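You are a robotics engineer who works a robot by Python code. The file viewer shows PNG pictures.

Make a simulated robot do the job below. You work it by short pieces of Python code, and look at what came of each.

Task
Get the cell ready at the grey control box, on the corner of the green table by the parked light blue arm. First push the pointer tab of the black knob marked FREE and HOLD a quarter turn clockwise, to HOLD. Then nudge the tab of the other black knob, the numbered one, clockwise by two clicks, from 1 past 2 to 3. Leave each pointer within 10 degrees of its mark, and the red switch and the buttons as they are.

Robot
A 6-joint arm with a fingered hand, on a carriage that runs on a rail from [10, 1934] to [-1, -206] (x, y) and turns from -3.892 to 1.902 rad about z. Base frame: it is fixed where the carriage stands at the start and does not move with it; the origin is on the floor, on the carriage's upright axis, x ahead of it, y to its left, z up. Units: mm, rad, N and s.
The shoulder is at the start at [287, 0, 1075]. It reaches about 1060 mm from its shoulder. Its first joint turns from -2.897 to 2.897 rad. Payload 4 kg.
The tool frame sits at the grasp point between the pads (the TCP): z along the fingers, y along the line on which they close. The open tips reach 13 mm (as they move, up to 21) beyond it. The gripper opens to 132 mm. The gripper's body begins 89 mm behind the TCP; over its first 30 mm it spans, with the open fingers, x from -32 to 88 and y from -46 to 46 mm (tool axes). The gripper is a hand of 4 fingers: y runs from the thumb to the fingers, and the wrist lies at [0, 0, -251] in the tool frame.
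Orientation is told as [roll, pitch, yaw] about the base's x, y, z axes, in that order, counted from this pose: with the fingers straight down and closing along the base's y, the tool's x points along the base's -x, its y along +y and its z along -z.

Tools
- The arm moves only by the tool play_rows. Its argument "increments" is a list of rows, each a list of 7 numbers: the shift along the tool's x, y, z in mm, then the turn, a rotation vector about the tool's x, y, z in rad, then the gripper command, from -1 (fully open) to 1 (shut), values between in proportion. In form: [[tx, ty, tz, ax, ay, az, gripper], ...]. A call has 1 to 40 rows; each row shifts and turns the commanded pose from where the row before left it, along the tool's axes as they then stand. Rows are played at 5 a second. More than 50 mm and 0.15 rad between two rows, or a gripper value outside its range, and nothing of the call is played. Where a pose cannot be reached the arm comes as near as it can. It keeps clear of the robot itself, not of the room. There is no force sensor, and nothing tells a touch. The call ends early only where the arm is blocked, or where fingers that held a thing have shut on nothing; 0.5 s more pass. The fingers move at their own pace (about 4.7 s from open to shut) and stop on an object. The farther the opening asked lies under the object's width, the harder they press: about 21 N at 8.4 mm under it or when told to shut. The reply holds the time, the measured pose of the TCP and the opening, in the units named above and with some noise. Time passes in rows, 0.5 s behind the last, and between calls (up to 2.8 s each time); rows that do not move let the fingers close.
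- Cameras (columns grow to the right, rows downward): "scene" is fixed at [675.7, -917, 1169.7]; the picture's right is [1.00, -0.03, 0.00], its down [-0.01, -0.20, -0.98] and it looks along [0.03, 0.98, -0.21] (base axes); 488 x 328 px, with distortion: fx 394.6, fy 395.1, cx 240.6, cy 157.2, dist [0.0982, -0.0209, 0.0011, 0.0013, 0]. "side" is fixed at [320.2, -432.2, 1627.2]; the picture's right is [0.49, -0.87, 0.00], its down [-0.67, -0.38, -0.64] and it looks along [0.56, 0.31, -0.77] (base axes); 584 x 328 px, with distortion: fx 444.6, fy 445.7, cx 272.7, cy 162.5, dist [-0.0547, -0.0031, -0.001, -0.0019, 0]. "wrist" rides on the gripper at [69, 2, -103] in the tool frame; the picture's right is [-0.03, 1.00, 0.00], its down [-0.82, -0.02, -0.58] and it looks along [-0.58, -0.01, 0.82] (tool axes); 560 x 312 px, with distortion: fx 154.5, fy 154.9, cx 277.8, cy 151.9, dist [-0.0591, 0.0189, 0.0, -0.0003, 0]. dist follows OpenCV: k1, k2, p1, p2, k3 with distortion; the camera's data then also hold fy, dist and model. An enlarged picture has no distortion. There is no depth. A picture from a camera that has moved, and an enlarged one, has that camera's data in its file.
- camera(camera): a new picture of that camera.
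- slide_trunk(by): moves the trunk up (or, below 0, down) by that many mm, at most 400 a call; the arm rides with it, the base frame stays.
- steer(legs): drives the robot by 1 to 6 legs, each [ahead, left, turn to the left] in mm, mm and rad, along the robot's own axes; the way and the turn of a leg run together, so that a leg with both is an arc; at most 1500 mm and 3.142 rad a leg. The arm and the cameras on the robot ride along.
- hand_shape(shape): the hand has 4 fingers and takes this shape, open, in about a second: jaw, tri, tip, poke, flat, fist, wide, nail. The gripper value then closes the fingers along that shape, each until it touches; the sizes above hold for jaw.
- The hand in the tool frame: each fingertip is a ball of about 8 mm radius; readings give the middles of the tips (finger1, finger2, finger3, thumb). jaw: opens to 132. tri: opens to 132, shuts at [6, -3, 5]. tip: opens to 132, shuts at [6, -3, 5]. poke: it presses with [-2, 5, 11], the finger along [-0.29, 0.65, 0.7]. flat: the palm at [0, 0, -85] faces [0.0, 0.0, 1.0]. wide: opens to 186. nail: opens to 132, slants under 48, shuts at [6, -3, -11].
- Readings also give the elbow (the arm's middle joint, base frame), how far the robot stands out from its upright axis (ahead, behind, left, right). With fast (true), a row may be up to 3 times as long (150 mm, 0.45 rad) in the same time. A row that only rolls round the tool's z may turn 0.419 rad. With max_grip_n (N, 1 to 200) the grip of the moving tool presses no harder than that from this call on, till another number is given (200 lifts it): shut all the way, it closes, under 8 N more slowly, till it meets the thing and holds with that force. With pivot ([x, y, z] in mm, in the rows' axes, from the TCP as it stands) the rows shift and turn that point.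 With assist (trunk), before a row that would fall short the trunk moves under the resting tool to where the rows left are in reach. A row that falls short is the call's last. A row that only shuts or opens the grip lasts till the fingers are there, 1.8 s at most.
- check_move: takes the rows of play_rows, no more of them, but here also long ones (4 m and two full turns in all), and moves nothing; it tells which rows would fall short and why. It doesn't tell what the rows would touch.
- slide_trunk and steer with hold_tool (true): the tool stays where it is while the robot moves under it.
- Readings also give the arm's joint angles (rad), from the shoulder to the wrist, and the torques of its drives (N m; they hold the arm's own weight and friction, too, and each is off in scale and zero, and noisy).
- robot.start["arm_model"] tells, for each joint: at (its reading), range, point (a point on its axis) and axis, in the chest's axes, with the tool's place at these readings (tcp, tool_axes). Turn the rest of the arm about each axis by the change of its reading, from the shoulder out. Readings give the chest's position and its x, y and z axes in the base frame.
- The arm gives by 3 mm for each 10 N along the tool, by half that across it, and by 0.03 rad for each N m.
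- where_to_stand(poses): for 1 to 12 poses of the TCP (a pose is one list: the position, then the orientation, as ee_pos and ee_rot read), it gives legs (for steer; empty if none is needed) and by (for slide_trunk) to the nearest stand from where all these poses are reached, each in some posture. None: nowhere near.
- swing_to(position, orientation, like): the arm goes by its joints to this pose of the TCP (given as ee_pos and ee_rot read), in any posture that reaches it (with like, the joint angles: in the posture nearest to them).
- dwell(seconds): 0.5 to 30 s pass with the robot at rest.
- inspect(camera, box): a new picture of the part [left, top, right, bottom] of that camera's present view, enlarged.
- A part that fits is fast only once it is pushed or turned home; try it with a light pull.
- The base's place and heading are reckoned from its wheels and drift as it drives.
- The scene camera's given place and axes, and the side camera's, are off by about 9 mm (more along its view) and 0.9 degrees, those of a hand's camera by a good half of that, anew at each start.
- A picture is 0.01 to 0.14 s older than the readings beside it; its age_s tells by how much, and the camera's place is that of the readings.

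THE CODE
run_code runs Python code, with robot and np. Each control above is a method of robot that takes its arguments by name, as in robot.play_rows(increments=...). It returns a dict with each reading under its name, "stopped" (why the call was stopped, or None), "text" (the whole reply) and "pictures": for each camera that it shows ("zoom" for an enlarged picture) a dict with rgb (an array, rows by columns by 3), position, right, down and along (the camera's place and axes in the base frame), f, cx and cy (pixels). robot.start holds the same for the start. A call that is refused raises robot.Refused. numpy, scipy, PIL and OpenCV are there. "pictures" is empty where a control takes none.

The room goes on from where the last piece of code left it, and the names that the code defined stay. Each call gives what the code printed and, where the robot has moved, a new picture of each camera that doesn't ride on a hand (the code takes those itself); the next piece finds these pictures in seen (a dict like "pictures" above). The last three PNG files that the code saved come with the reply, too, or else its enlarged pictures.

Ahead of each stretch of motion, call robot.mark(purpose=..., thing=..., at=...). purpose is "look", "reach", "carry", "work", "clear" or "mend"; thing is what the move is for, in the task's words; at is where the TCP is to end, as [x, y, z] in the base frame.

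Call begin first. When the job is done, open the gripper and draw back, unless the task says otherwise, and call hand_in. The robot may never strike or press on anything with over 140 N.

Request:
begin()

```text
The code runs in /workdir/runs/start0.
t: 0.0
ee_pos: [622.3, -28.1, 1193.1]
ee_rot: [0.001, 0.0, 0.0]
width: 131.7
shape: jaw
fingertips: [[17.8, 74.3, 5.7], [-17.9, 74.1, 5.0], [-17.7, -74.1, 5.0], [17.7, -74.6, 4.5]]
joint angles: [0.084, -0.182, 0.0, 2.007, 0.0, 1.316, -1.655]
joint torques: [0.62, -6.29, 0.06, -8.96, 0.05, 0.13, 0.04]
elbow: [249.9, 2.9, 1500.1]
trunk travel left (down, up): [-390.0, 238.0]
robot x, y, heading: [-0.6, -0.1, 0.001]
stands out: [665.0, 300.0, 2164.0, 437.0]
chest position: [287.6, 0.3, 1075.3]
chest axes: [[1.0, 0.0, 0.0], [0.0, 1.0, 0.0], [0.0, 0.0, 1.0]]
at 0 s; pictures: scene, side
```

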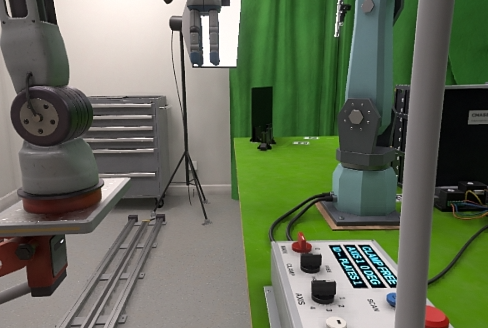

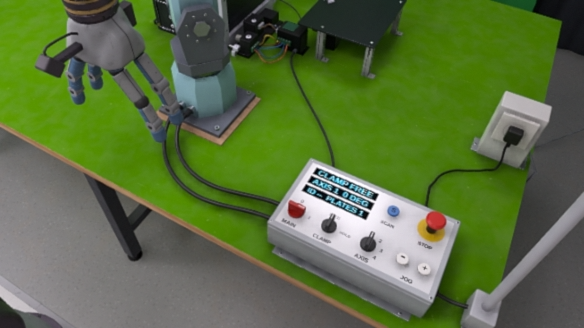

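```python
import pprint
print({k:v for k,v in robot.start.items() if k not in('pictures','text')})
from PIL import Image
z1=robot.inspect(camera='side',box=[280,185,400,275])['pictures']
print(z1.keys())
z1=z1['zoom']
print({k:(v if k!='rgb' else v.shape) for k,v in z1.items()})
z2=robot.inspect(camera='scene',box=[270,225,390,315])['pictures']['zoom']
print({k:(v if k!='rgb' else v.shape) for k,v in z2.items()})
w=robot.camera(camera='wrist')['pictures']['wrist']
print({k:(v if k!='rgb' else v.shape) for k,v in w.items()})
Image.fromarray(z1['rgb']).save('z1.png');Image.fromarray(z2['rgb']).save('z2.png');Image.fromarray(w['rgb']).save('w.png')
```

```text
{'stopped': None, 't': 0.0, 'ee_pos': [622.3, -28.1, 1193.1], 'ee_rot': [0.001, 0.0, 0.0], 'width': 131.7, 'shape': 'jaw', 'fingertips': [[17.8, 74.3, 5.7], [-17.9, 74.1, 5.0], [-17.7, -74.1, 5.0], [17.7, -74.6, 4.5]], 'joint angles': [0.084, -0.182, 0.0, 2.007, 0.0, 1.316, -1.655], 'joint torques': [0.62, -6.29, 0.06, -8.96, 0.05, 0.13, 0.04], 'elbow': [249.9, 2.9, 1500.1], 'trunk travel left (down, up)': [-390.0, 238.0], 'robot x, y, heading': [-0.6, -0.1, 0.001], 'stands out': [665.0, 300.0, 2164.0, 437.0], 'chest position': [287.6, 0.3, 1075.3], 'chest axes': [[1.0, 0.0, 0.0], [0.0, 1.0, 0.0], [0.0, 0.0, 1.0]], 'arm_model': {'at': [0.08325, -0.18186, 0.0, 2.0073, 0.0, 1.31598, -1.65405], 'range': [[-2.86234, 2.86234], [-1.46608, 2.05949], [0.0, 0.0], [0.03491, 2.56563], [-2.86234, 2.86234], [-2.00713, 2.00713], [-3.00197, 3.00197]], 'point': [[0.0, 0.0, -162.5], [0.0, 0.0, 0.0], [-22.9, 1.9, 125.1], [-37.2, 3.1, 424.3], [88.9, -7.4, 432.7], [335.5, -28.0, 368.3], [335.5, -28.0, 298.3]], 'axis': [[0.0, 0.0, -1.0], [0.0832, 0.9965, 0.0], [0.0, 0.0, 0.0], [0.0832, 0.9965, 0.0], [0.9644, -0.0805, -0.252], [0.0832, 0.9965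, -0.0001], [0.0, -0.0001, -1.0]], 'slides': [False, False, False, False, False, False, False], 'tcp': [335.5, -28.0, 116.9], 'tool_axes': [[-1.0, 0.0, 0.0], [0.0, 1.0, -0.0001], [0.0, -0.0001, -1.0]]}}
dict_keys(['zoom'])
{'position': array([ 320.2, -432.2, 1627.2]), 'right': array([ 0.4889, -0.8723,  0.    ]), 'down': array([-0.6701, -0.3756, -0.6403]), 'along': array([ 0.5585,  0.313 , -0.7682]), 'f': 1599.4, 'cx': 47.3, 'cy': -80.7, 'age_s': 0.039, 'rgb': (327, 584, 3)}
{'position': array([ 675.7, -917. , 1169.7]), 'right': array([ 0.9997, -0.0255,  0.    ]), 'down': array([-0.0052, -0.205 , -0.9787]), 'along': array([ 0.025 ,  0.9784, -0.2051]), 'f': 1459.8, 'cx': -81.0, 'cy': -246.1, 'age_s': 0.031, 'rgb': (327, 488, 3)}
{'position': array([ 555.5,  -26.4, 1296. ]), 'right': array([2.510e-02, 9.997e-01, 1.000e-04]), 'down': array([ 0.817 , -0.0206,  0.5762]), 'along': array([ 0.576 , -0.0144, -0.8173]), 'f': 154.5, 'cx': 277.8, 'cy': 151.9, 'fy': 154.9, 'dist': array([-0.0591,  0.0189,  0.    , -0.0003,  0.    ]), 'model': 'radial', 'age_s': 0.03, 'rgb': (312, 560, 3)}
at 0 s; pictures: z1.png, z2.png, w.png
```

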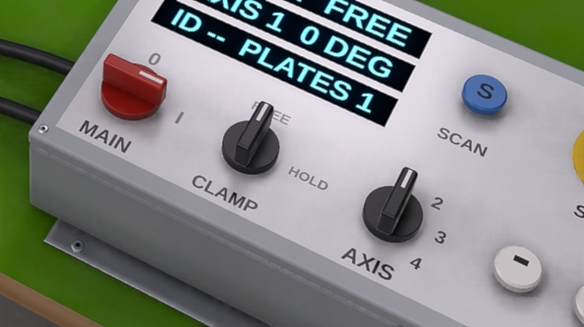

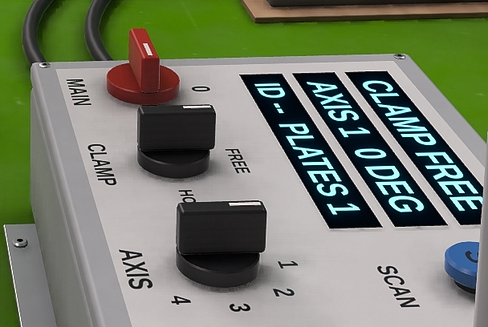

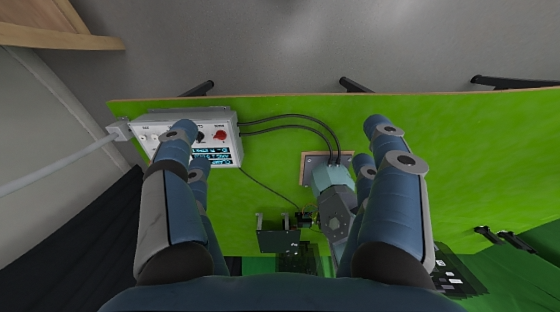

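```python
import cv2
def zoom(cam,box,name,scale=2):
    z=robot.inspect(camera=cam,box=box)['pictures']['zoom']
    im=cv2.resize(z['rgb'],None,fx=scale,fy=scale,interpolation=cv2.INTER_CUBIC)
    Image.fromarray(im).save(name)
    z=dict(z); z['scale']=scale
    print(name,{k:(v if k!='rgb' else v.shape) for k,v in z.items()})
    return z
a=zoom('side',[305,205,401,259],'a.png')
b=zoom('scene',[280,245,364,311],'b.png')
c=zoom('wrist',[150,100,250,175],'c.png')
```

```text
a.png {'position': array([ 320.2, -432.2, 1627.2]), 'right': array([ 0.4889, -0.8723,  0.    ]), 'down': array([-0.6701, -0.3756, -0.6403]), 'along': array([ 0.5585,  0.313 , -0.7682]), 'f': 2661.3, 'cx': -192.6, 'cy': -254.4, 'age_s': 0.039, 'rgb': (327, 584, 3), 'scale': 2}
b.png {'position': array([ 675.7, -917. , 1169.7]), 'right': array([ 0.9997, -0.0255,  0.    ]), 'down': array([-0.0052, -0.205 , -0.9787]), 'along': array([ 0.025 ,  0.9784, -0.2051]), 'f': 1995.6, 'cx': -161.0, 'cy': -436.9, 'age_s': 0.031, 'rgb': (327, 488, 3), 'scale': 2}
c.png {'position': array([ 555.5,  -26.4, 1296. ]), 'right': array([2.510e-02, 9.997e-01, 1.000e-04]), 'down': array([ 0.817 , -0.0206,  0.5762]), 'along': array([ 0.576 , -0.0144, -0.8173]), 'f': 621.6, 'cx': 602.5, 'cy': 215.8, 'age_s': 0.03, 'rgb': (312, 560, 3), 'scale': 2}
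at 0 s; pictures: a.png, b.png, c.png
```

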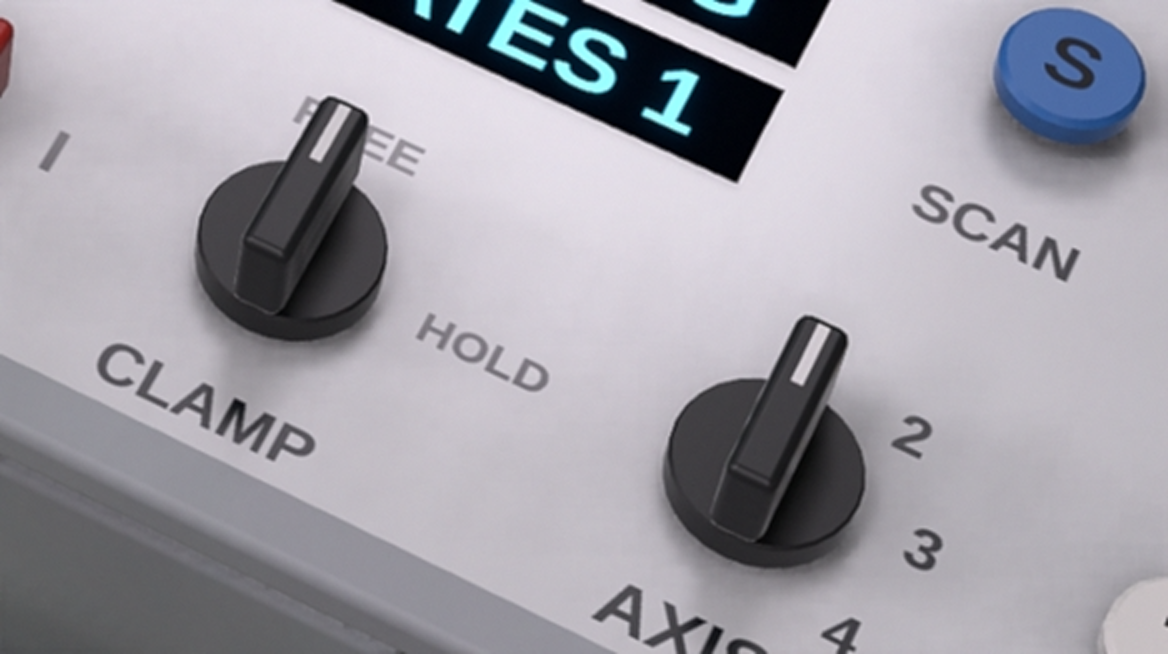

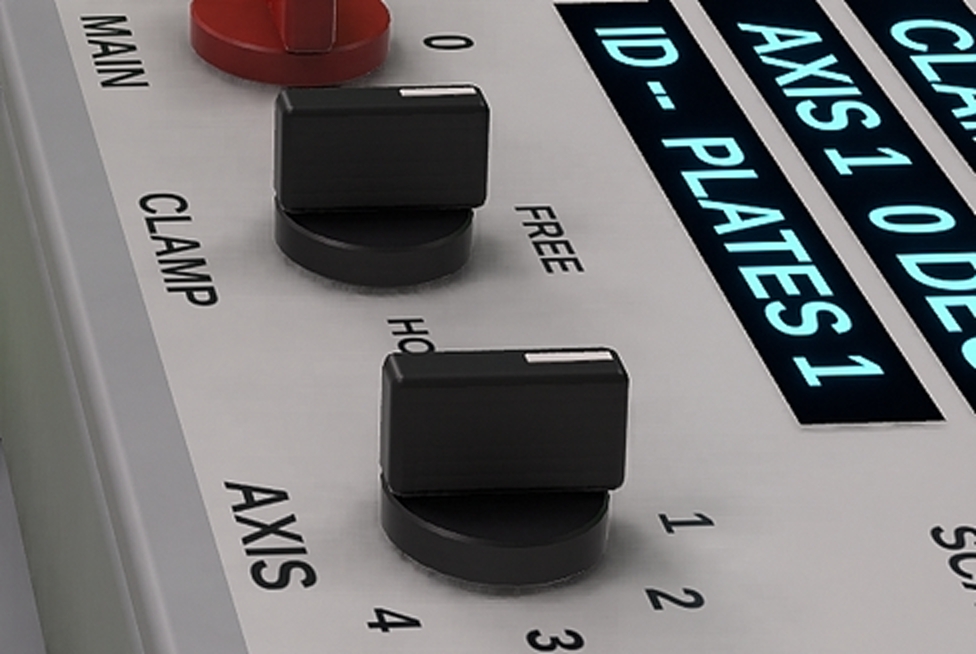

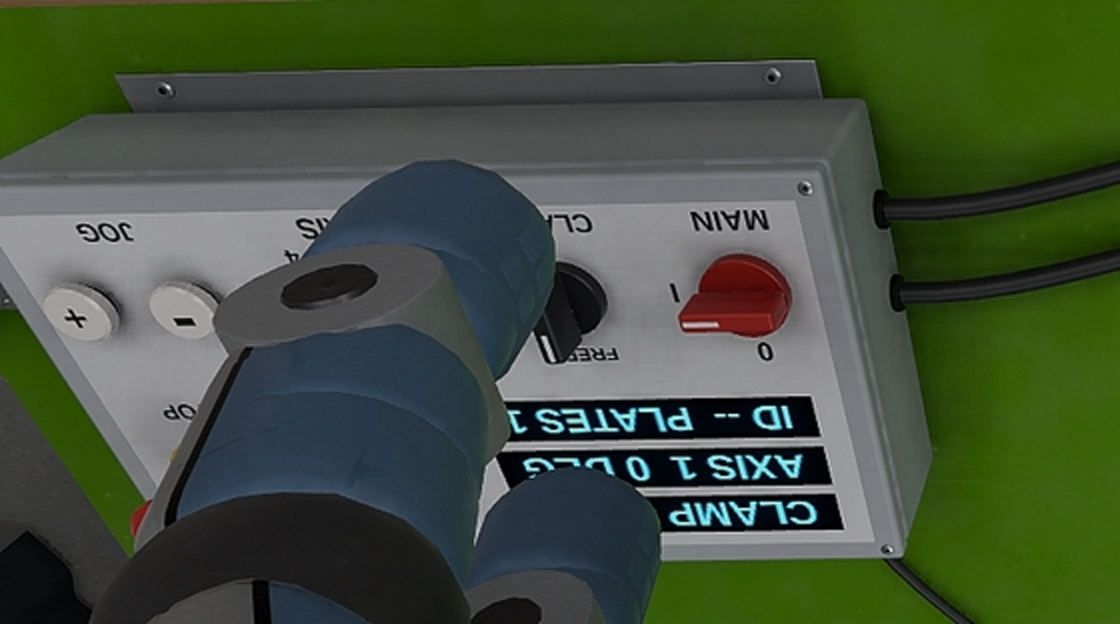

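```python
def ray(z,uv):
    s=z.get('scale',1)
    u=(uv[0]+0.5)/s-0.5; v=(uv[1]+0.5)/s-0.5
    d=z['along']+z['right']*(u-z['cx'])/z['f']+z['down']*(v-z['cy'])/z['f']
    return np.array(z['position'],float),d/np.linalg.norm(d)
def proj(z,P):
    s=z.get('scale',1)
    d=np.array(P)-z['position']
    u=z['cx']+z['f']*(d@z['right'])/(d@z['along']); v=z['cy']+z['f']*(d@z['down'])/(d@z['along'])
    return np.array([(u+.5)*s-.5,(v+.5)*s-.5])
def tri(*obs):
    A=np.zeros((3,3));B=np.zeros(3);R=[ray(*o) for o in obs]
    for p,d in R:
        M=np.eye(3)-np.outer(d,d);A+=M;B+=M@p
    X=np.linalg.solve(A,B)
    return X.round(1),[round(float(np.linalg.norm(np.cross(X-p,d))),1) for p,d in R]
print('clamp stripe',tri((a,(331,132)),(b,(437,91))),tri((a,(331,132)),(b,(437,91)),(c,(546,348))))
print('axis stripe',tri((a,(811,354)),(b,(568,356))))
print('2',tri((a,(912,436)),(b,(675,599))))
print('3',tri((a,(923,549)),(b,(555,640))))
print('4',tri((a,(840,636)),(b,(393,620))))
print('d',tri((a,(738,182)),(b,(801,424))))
print('d2',tri((a,(784,91)),(b,(945,421))))
print('d3',tri((c,(812,396)),(b,(555,4))))
print('0',tri((c,(765,352)),(b,(448,42))))
print('I',tri((c,(675,293)),(a,(54,151))))
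A=zoom('side',[255,150,475,320],'A.png',3)
B=zoom('scene',[255,215,425,328],'B.png',3)
H=zoom('side',[20,0,230,150],'H.png',2)
```

```text
clamp stripe (array([ 814.4, -296.3,  869.7]), [5.9, 5.9]) (array([ 812.3, -297.3,  869.7]), [4.1, 7.8, 3.7])
axis stripe (array([ 815.1, -382.6,  868.3]), [6.5, 6.5])
2 (array([ 827. , -401.3,  840. ]), [6.8, 6.8])
3 (array([ 807.7, -410.2,  839.6]), [6.6, 6.6])
4 (array([ 785.9, -403.8,  839.2]), [6.4, 6.4])
d (array([ 858.5, -357.5,  842. ]), [6.8, 6.8])
d2 (array([ 880.6, -357.7,  842.1]), [7.2, 7.2])
d3 (array([ 857.2, -206.3,  844.5]), [5.9, 5.9])
0 (array([ 833.7, -221.5,  844.4]), [5.4, 5.4])
I (array([ 798.7, -252. ,  842.2]), [0.6, 0.6])
A.png {'position': array([ 320.2, -432.2, 1627.2]), 'right': array([ 0.4889, -0.8723,  0.    ]), 'down': array([-0.6701, -0.3756, -0.6403]), 'along': array([ 0.5585,  0.313 , -0.7682]), 'f': 839.4, 'cx': 113.1, 'cy': 23.6, 'age_s': 0.039, 'rgb': (327, 584, 3), 'scale': 3}
B.png {'position': array([ 675.7, -917. , 1169.7]), 'right': array([ 0.9997, -0.0255,  0.    ]), 'down': array([-0.0052, -0.205 , -0.9787]), 'along': array([ 0.025 ,  0.9784, -0.2051]), 'f': 1159.3, 'cx': -41.4, 'cy': -165.0, 'age_s': 0.031, 'rgb': (327, 488, 3), 'scale': 3}
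H.png {'position': array([ 320.2, -432.2, 1627.2]), 'right': array([ 0.4889, -0.8723,  0.    ]), 'down': array([-0.6701, -0.3756, -0.6403]), 'along': array([ 0.5585,  0.313 , -0.7682]), 'f': 948.8, 'cx': 613.2, 'cy': 353.8, 'age_s': 0.039, 'rgb': (327, 584, 3), 'scale': 2}
at 0 s; pictures: A.png, B.png, H.png
```

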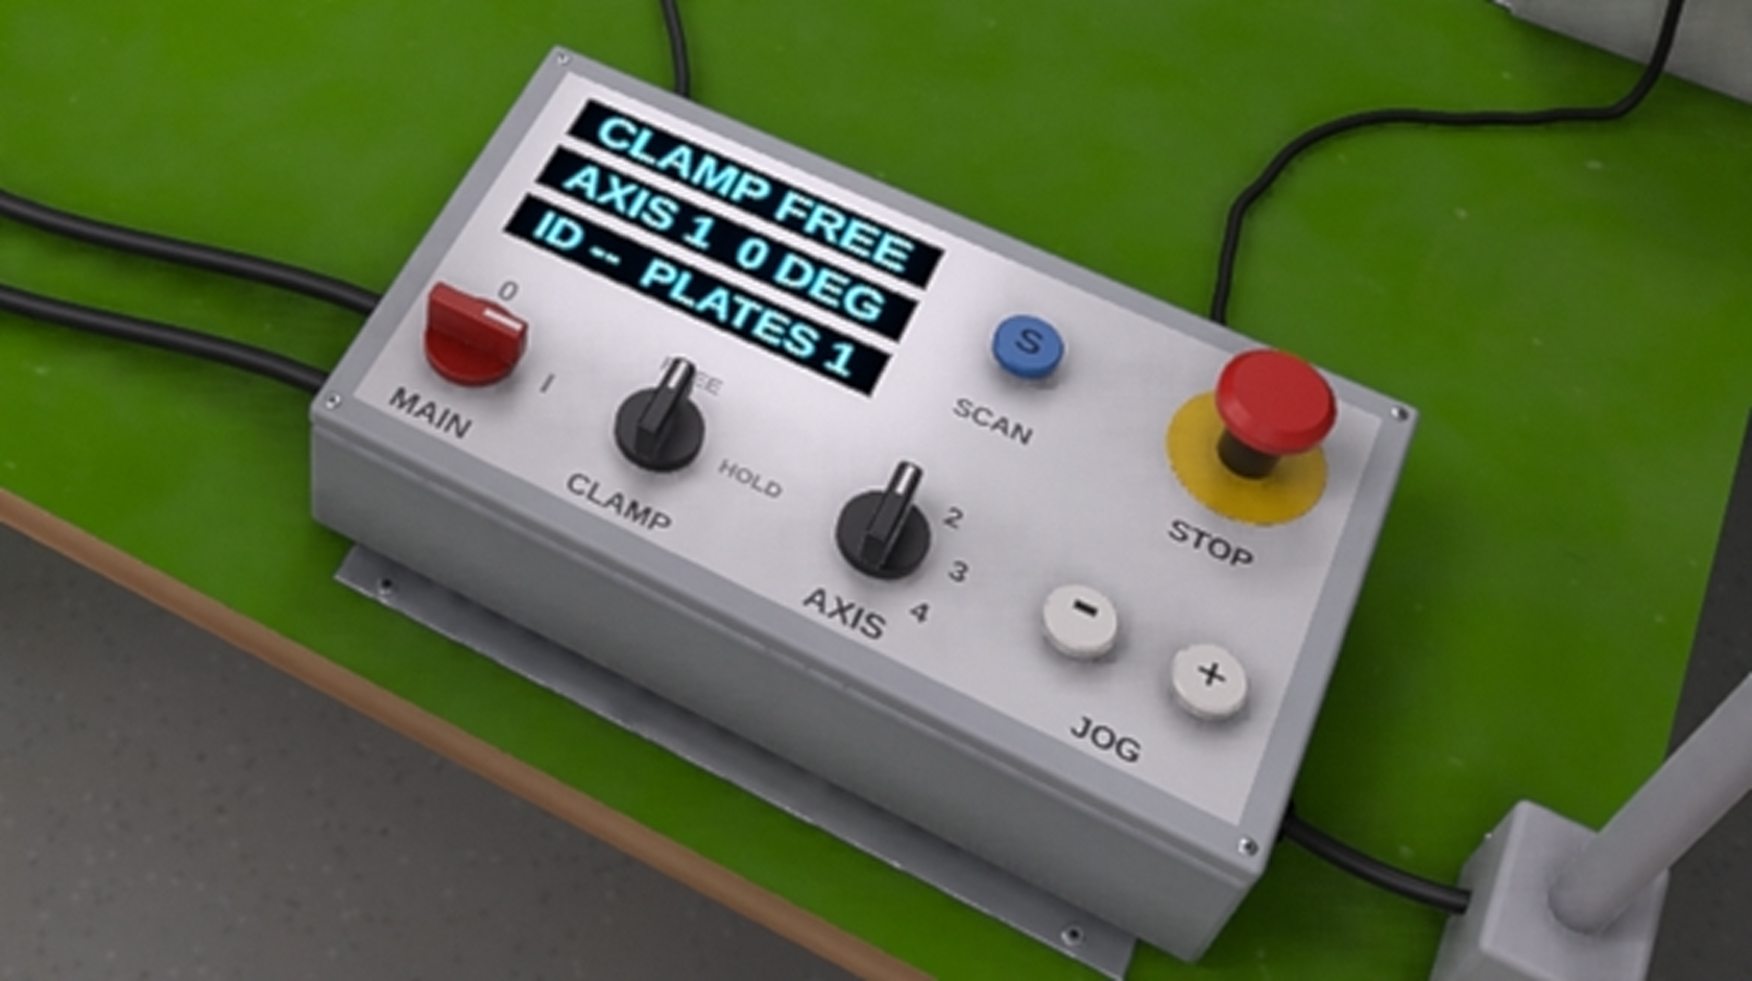

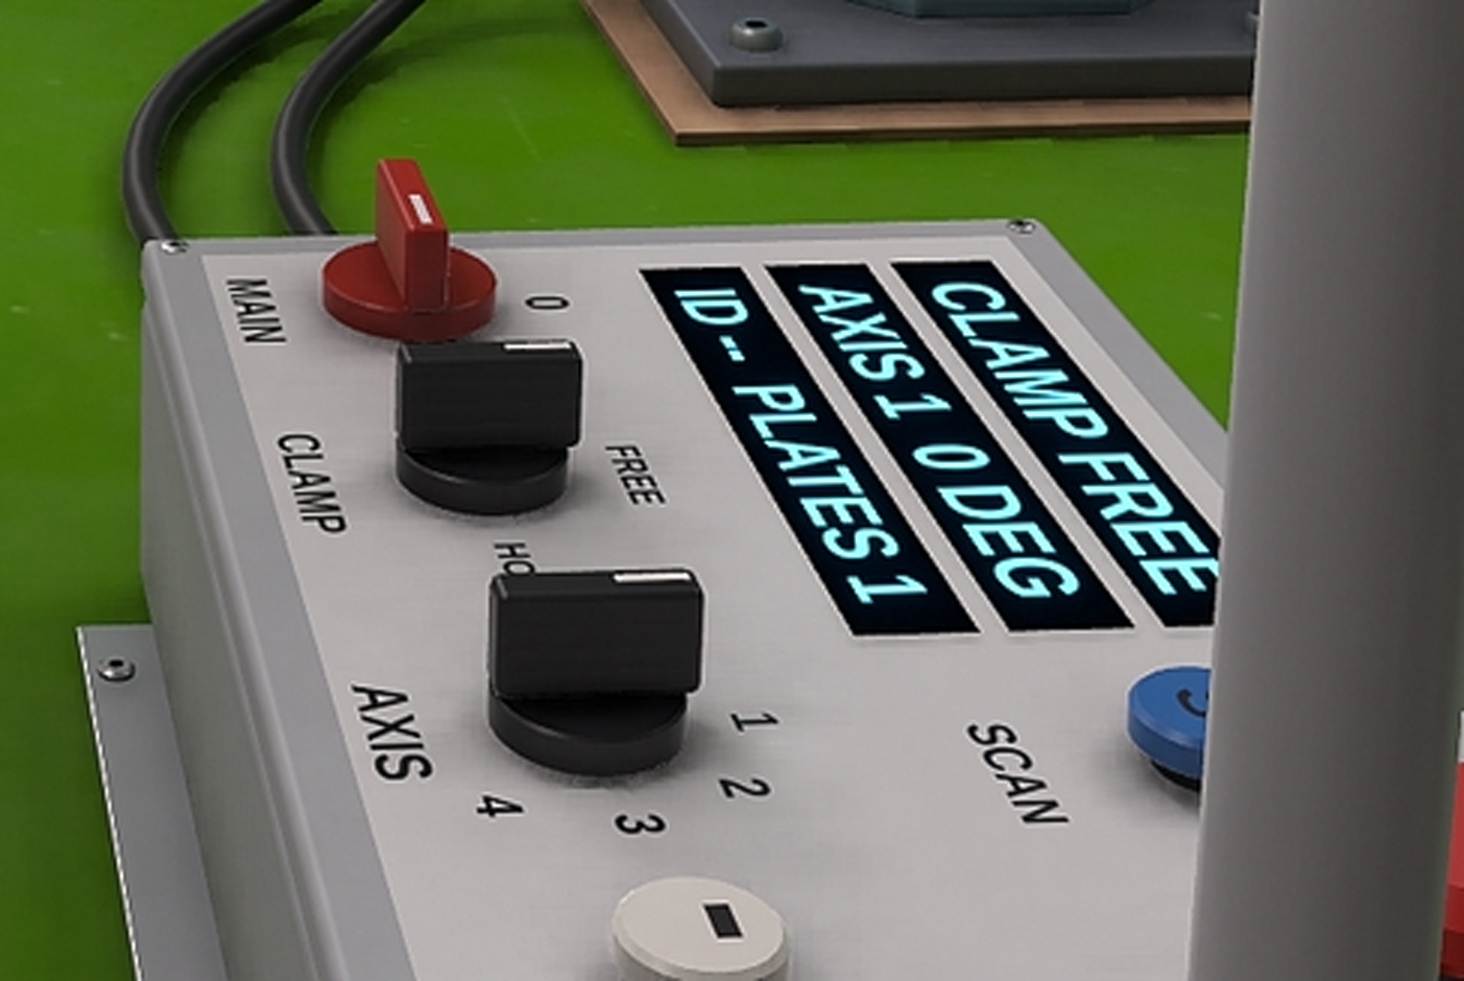

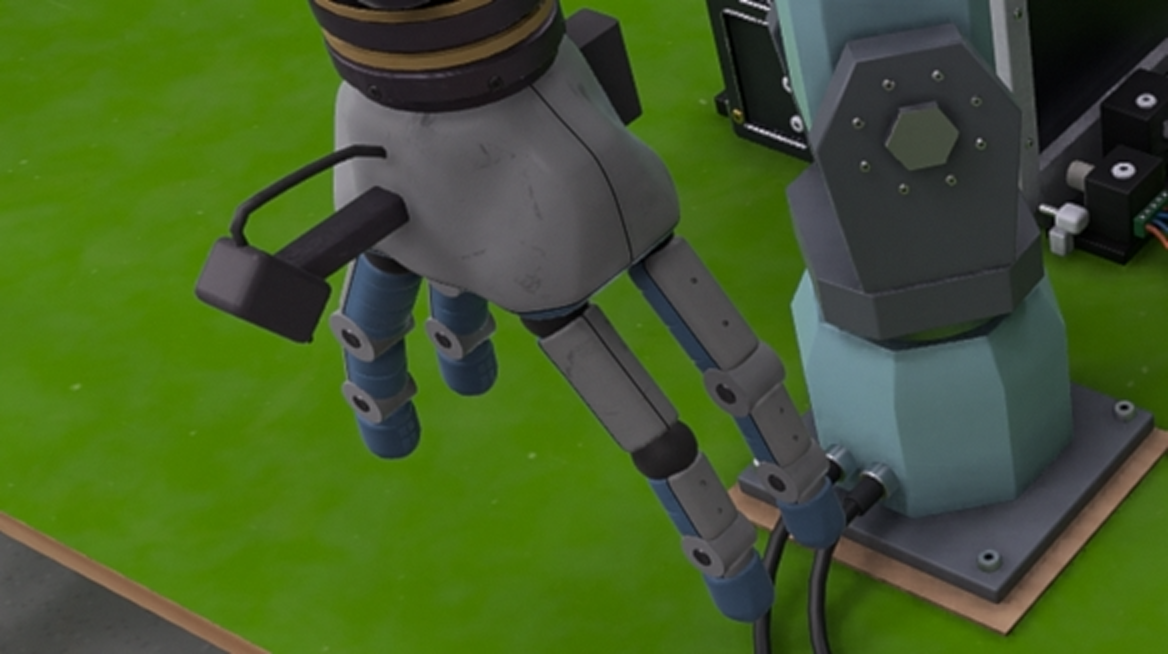

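```python
H2=zoom('scene',[165,15,247,75],'H2.png',2)
H3=zoom('side',[55,65,215,155],'H3.png',2)
W0=zoom('wrist',[110,90,260,180],'W0.png',3)
W0full=w
S0=robot.start
```

```text
H2.png {'position': array([ 675.7, -917. , 1169.7]), 'right': array([ 0.9997, -0.0255,  0.    ]), 'down': array([-0.0052, -0.205 , -0.9787]), 'along': array([ 0.025 ,  0.9784, -0.2051]), 'f': 2194.9, 'cx': 435.0, 'cy': 781.0, 'age_s': 0.031, 'rgb': (327, 488, 3), 'scale': 2}
H3.png {'position': array([ 320.2, -432.2, 1627.2]), 'right': array([ 0.4889, -0.8723,  0.    ]), 'down': array([-0.6701, -0.3756, -0.6403]), 'along': array([ 0.5585,  0.313 , -0.7682]), 'f': 1594.2, 'cx': 790.9, 'cy': 353.5, 'age_s': 0.039, 'rgb': (327, 584, 3), 'scale': 2}
W0.png {'position': array([ 555.5,  -26.4, 1296. ]), 'right': array([2.510e-02, 9.997e-01, 1.000e-04]), 'down': array([ 0.817 , -0.0206,  0.5762]), 'along': array([ 0.576 , -0.0144, -0.8173]), 'f': 512.5, 'cx': 600.9, 'cy': 214.3, 'age_s': 0.03, 'rgb': (312, 560, 3), 'scale': 3}
at 0 s; pictures: H2.png, H3.png, W0.png
```

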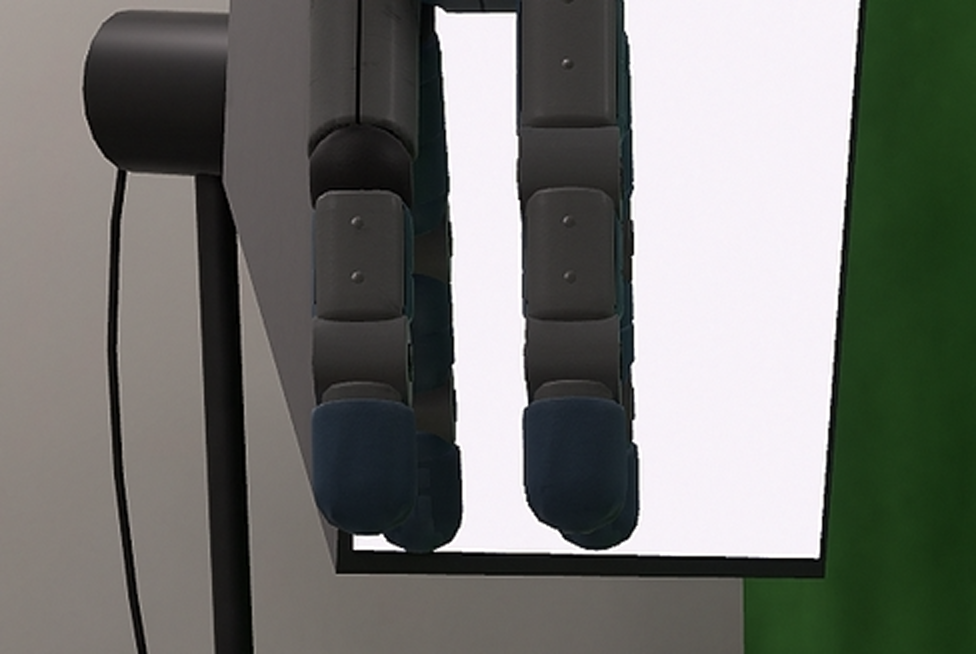

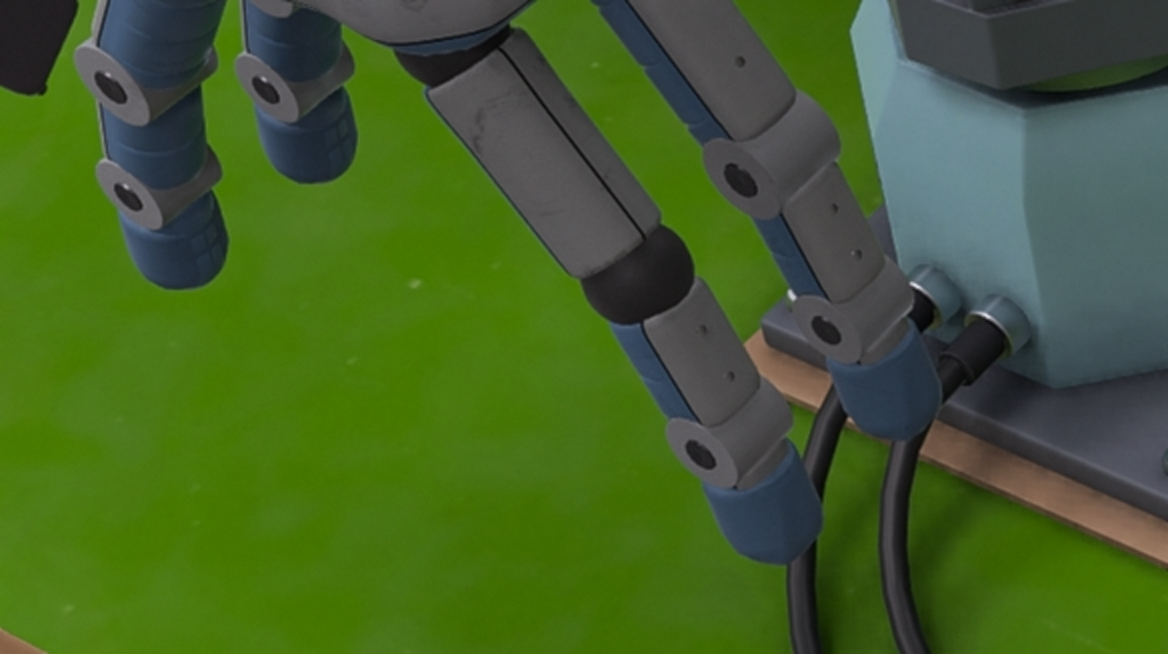

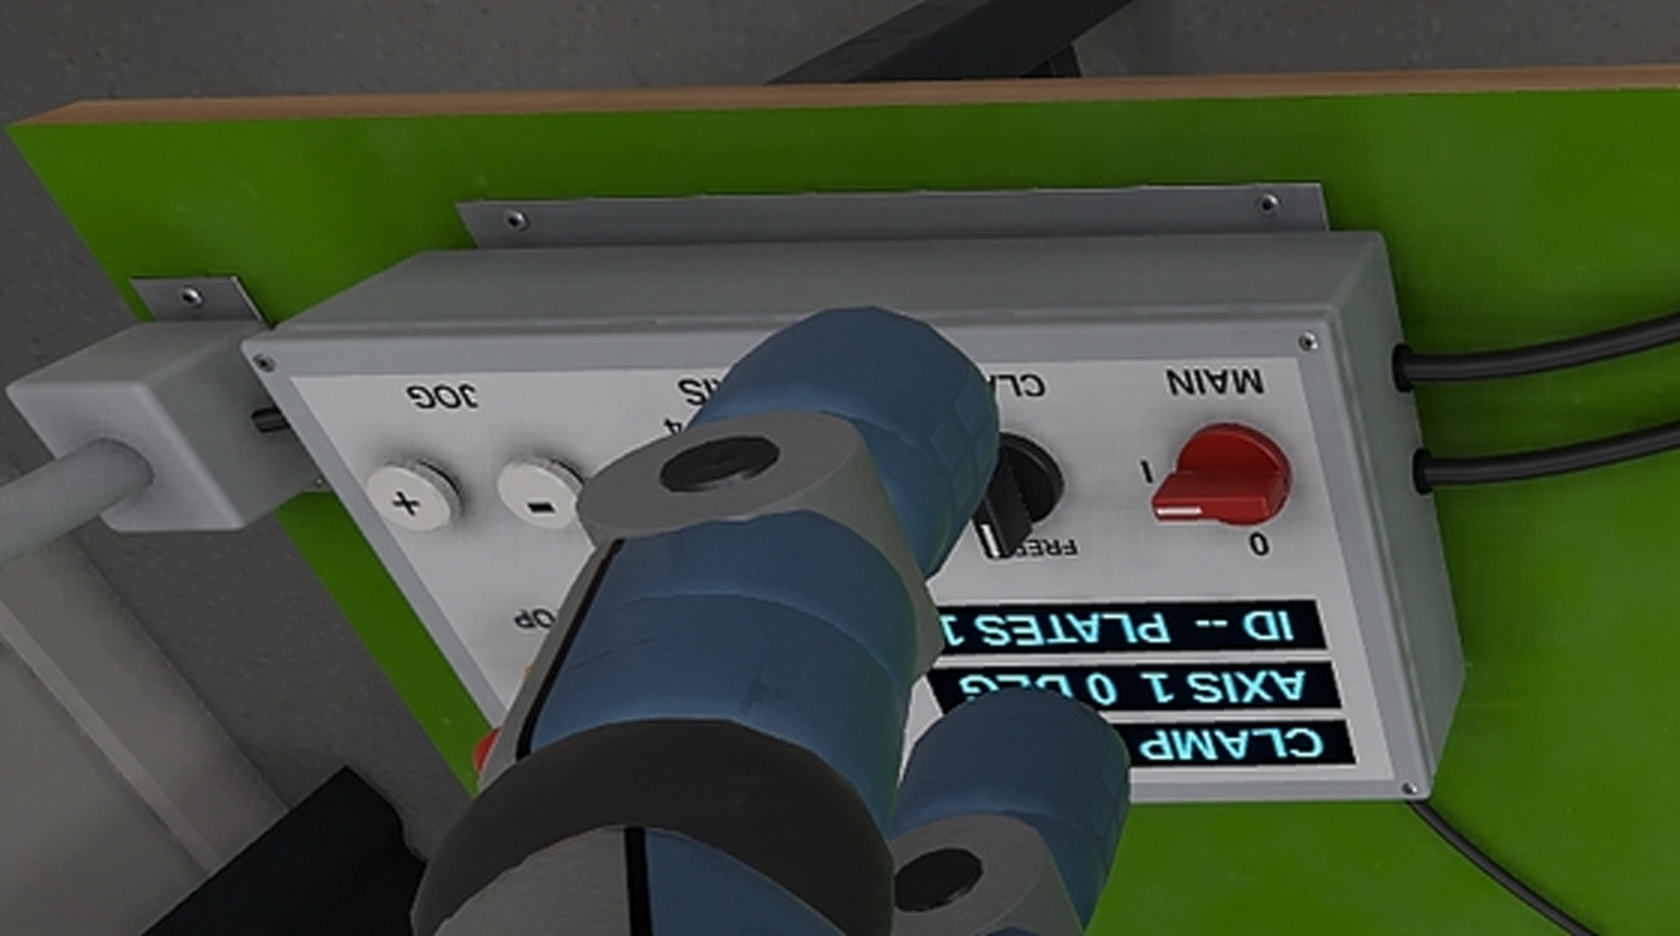

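```python
robot.mark(purpose='reach',thing='pointer tab of the FREE/HOLD knob',at=[818,-275,862])
r=robot.hand_shape(shape='poke');print(r['text'])
S1=r
P1=zoom('scene',[140,0,280,94],'P1.png',2)
P2=zoom('side',[10,0,230,130],'P2.png',2)
w=robot.camera(camera='wrist')['pictures']['wrist'];Image.fromarray(cv2.resize(w['rgb'],None,fx=2,fy=2,interpolation=cv2.INTER_CUBIC)).save('w.png')
```

```text
t: 1.6
ee_pos: [622.3, -28.1, 1193.1]
ee_rot: [0.001, 0.0, 0.0]
width: 0.0
shape: poke
fingertips: [[17.4, 12.1, -29.7], [-17.0, 9.1, -31.1], [-17.9, -9.9, -31.2], [1.2, 0.8, 4.3]]
joint angles: [0.084, -0.182, 0.0, 2.007, 0.0, 1.316, -1.655]
joint torques: [0.75, -6.58, -0.11, -9.13, 0.04, 0.07, 0.04]
elbow: [249.9, 2.9, 1500.1]
trunk travel left (down, up): [-390.0, 238.0]
robot x, y, heading: [-0.6, -0.1, 0.001]
stands out: [665.0, 300.0, 2164.0, 437.0]
chest position: [287.6, 0.3, 1075.3]
chest axes: [[1.0, 0.0, 0.0], [0.0, 1.0, 0.0], [0.0, 0.0, 1.0]]
P1.png {'position': array([ 675.7, -917. , 1169.7]), 'right': array([ 0.9997, -0.0255,  0.    ]), 'down': array([-0.0052, -0.205 , -0.9787]), 'along': array([ 0.025 ,  0.9784, -0.2051]), 'f': 1384.2, 'cx': 350.2, 'cy': 545.2, 'age_s': 0.025, 'rgb': (327, 488, 3), 'scale': 2}
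P2.png {'position': array([ 320.2, -432.2, 1627.2]), 'right': array([ 0.4889, -0.8723,  0.    ]), 'down': array([-0.6701, -0.3756, -0.6403]), 'along': array([ 0.5585,  0.313 , -0.7682]), 'f': 1088.8, 'cx': 673.7, 'cy': 406.7, 'age_s': 0.033, 'rgb': (327, 584, 3), 'scale': 2}
at 2 s; pictures: scene, side, P1.png, P2.png, w.png
```

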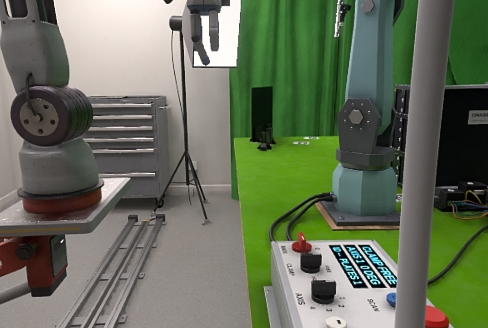

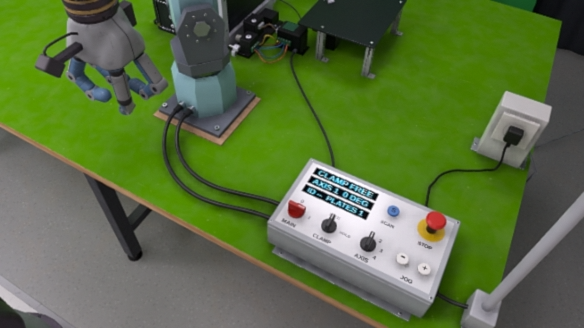

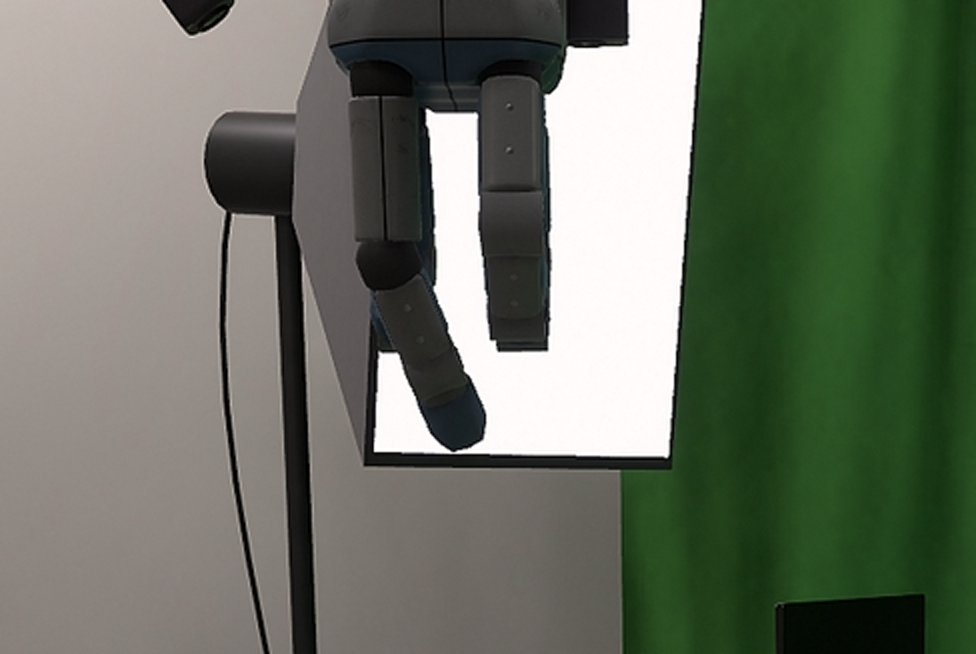

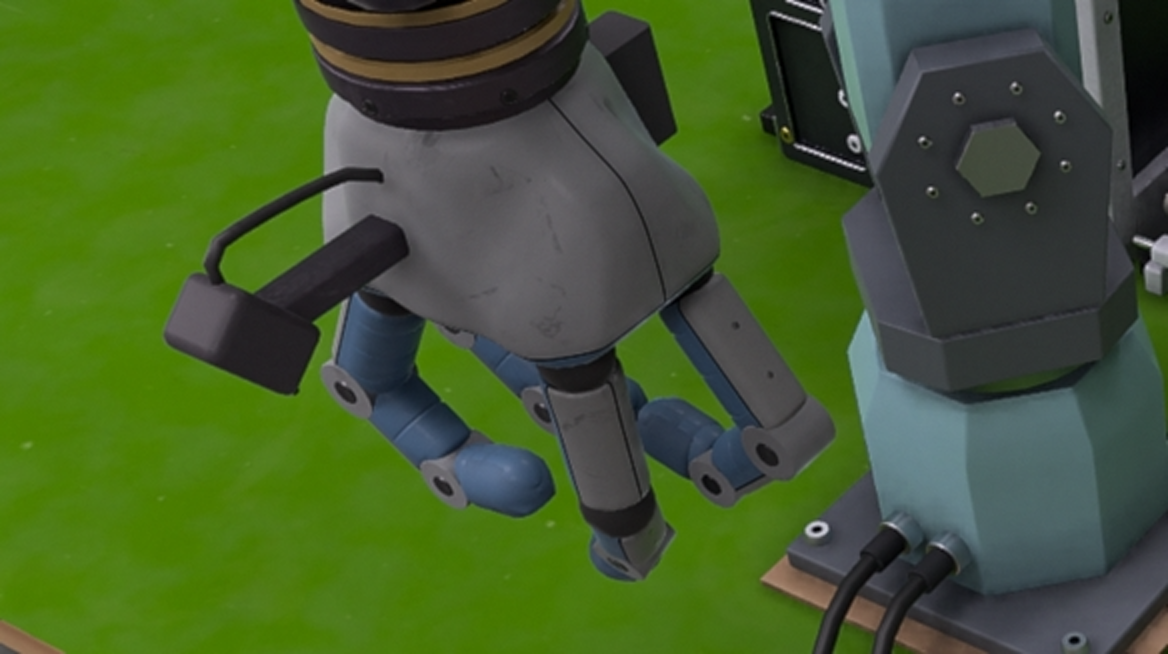

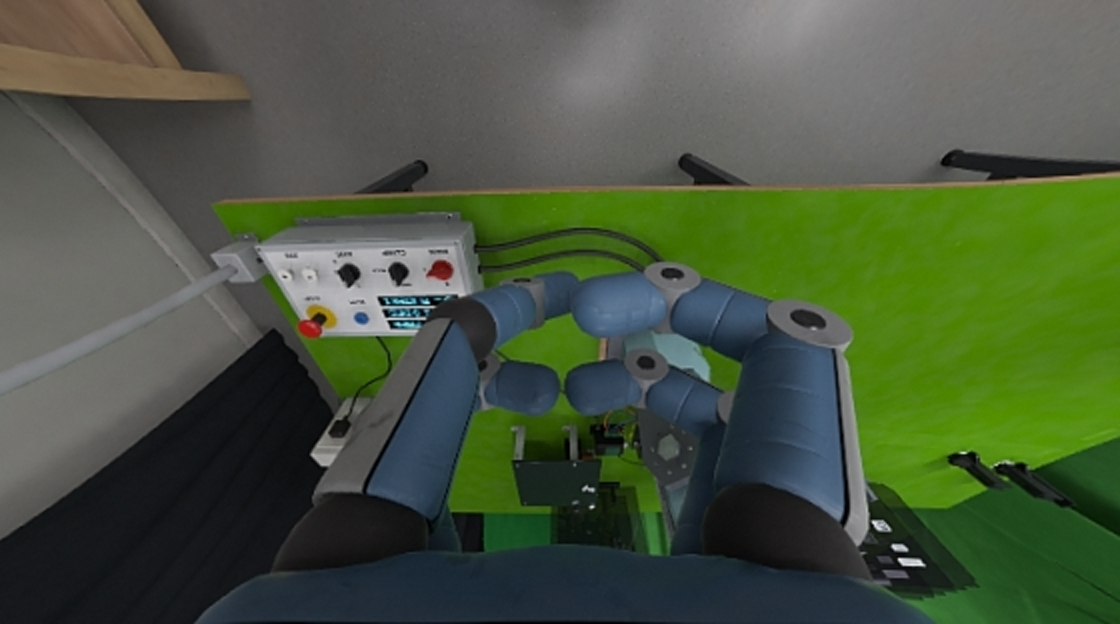

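```python
W1=zoom('wrist',[125,103,245,172],'W1.png',3)
C1=zoom('scene',[280,0,488,230],'C1.png',2)
```

```text
W1.png {'position': array([ 555.5,  -26.4, 1296. ]), 'right': array([2.510e-02, 9.997e-01, 1.000e-04]), 'down': array([ 0.817 , -0.0206,  0.5763]), 'along': array([ 0.5761, -0.0143, -0.8173]), 'f': 670.2, 'cx': 697.3, 'cy': 220.9, 'age_s': 0.024, 'rgb': (312, 560, 3), 'scale': 3}
C1.png {'position': array([ 675.7, -917. , 1169.7]), 'right': array([ 0.9997, -0.0255,  0.    ]), 'down': array([-0.0052, -0.205 , -0.9787]), 'along': array([ 0.025 ,  0.9784, -0.2051]), 'f': 569.1, 'cx': 124.9, 'cy': 223.1, 'age_s': 0.025, 'rgb': (327, 488, 3), 'scale': 2}
at 2 s; pictures: W1.png, C1.png
```

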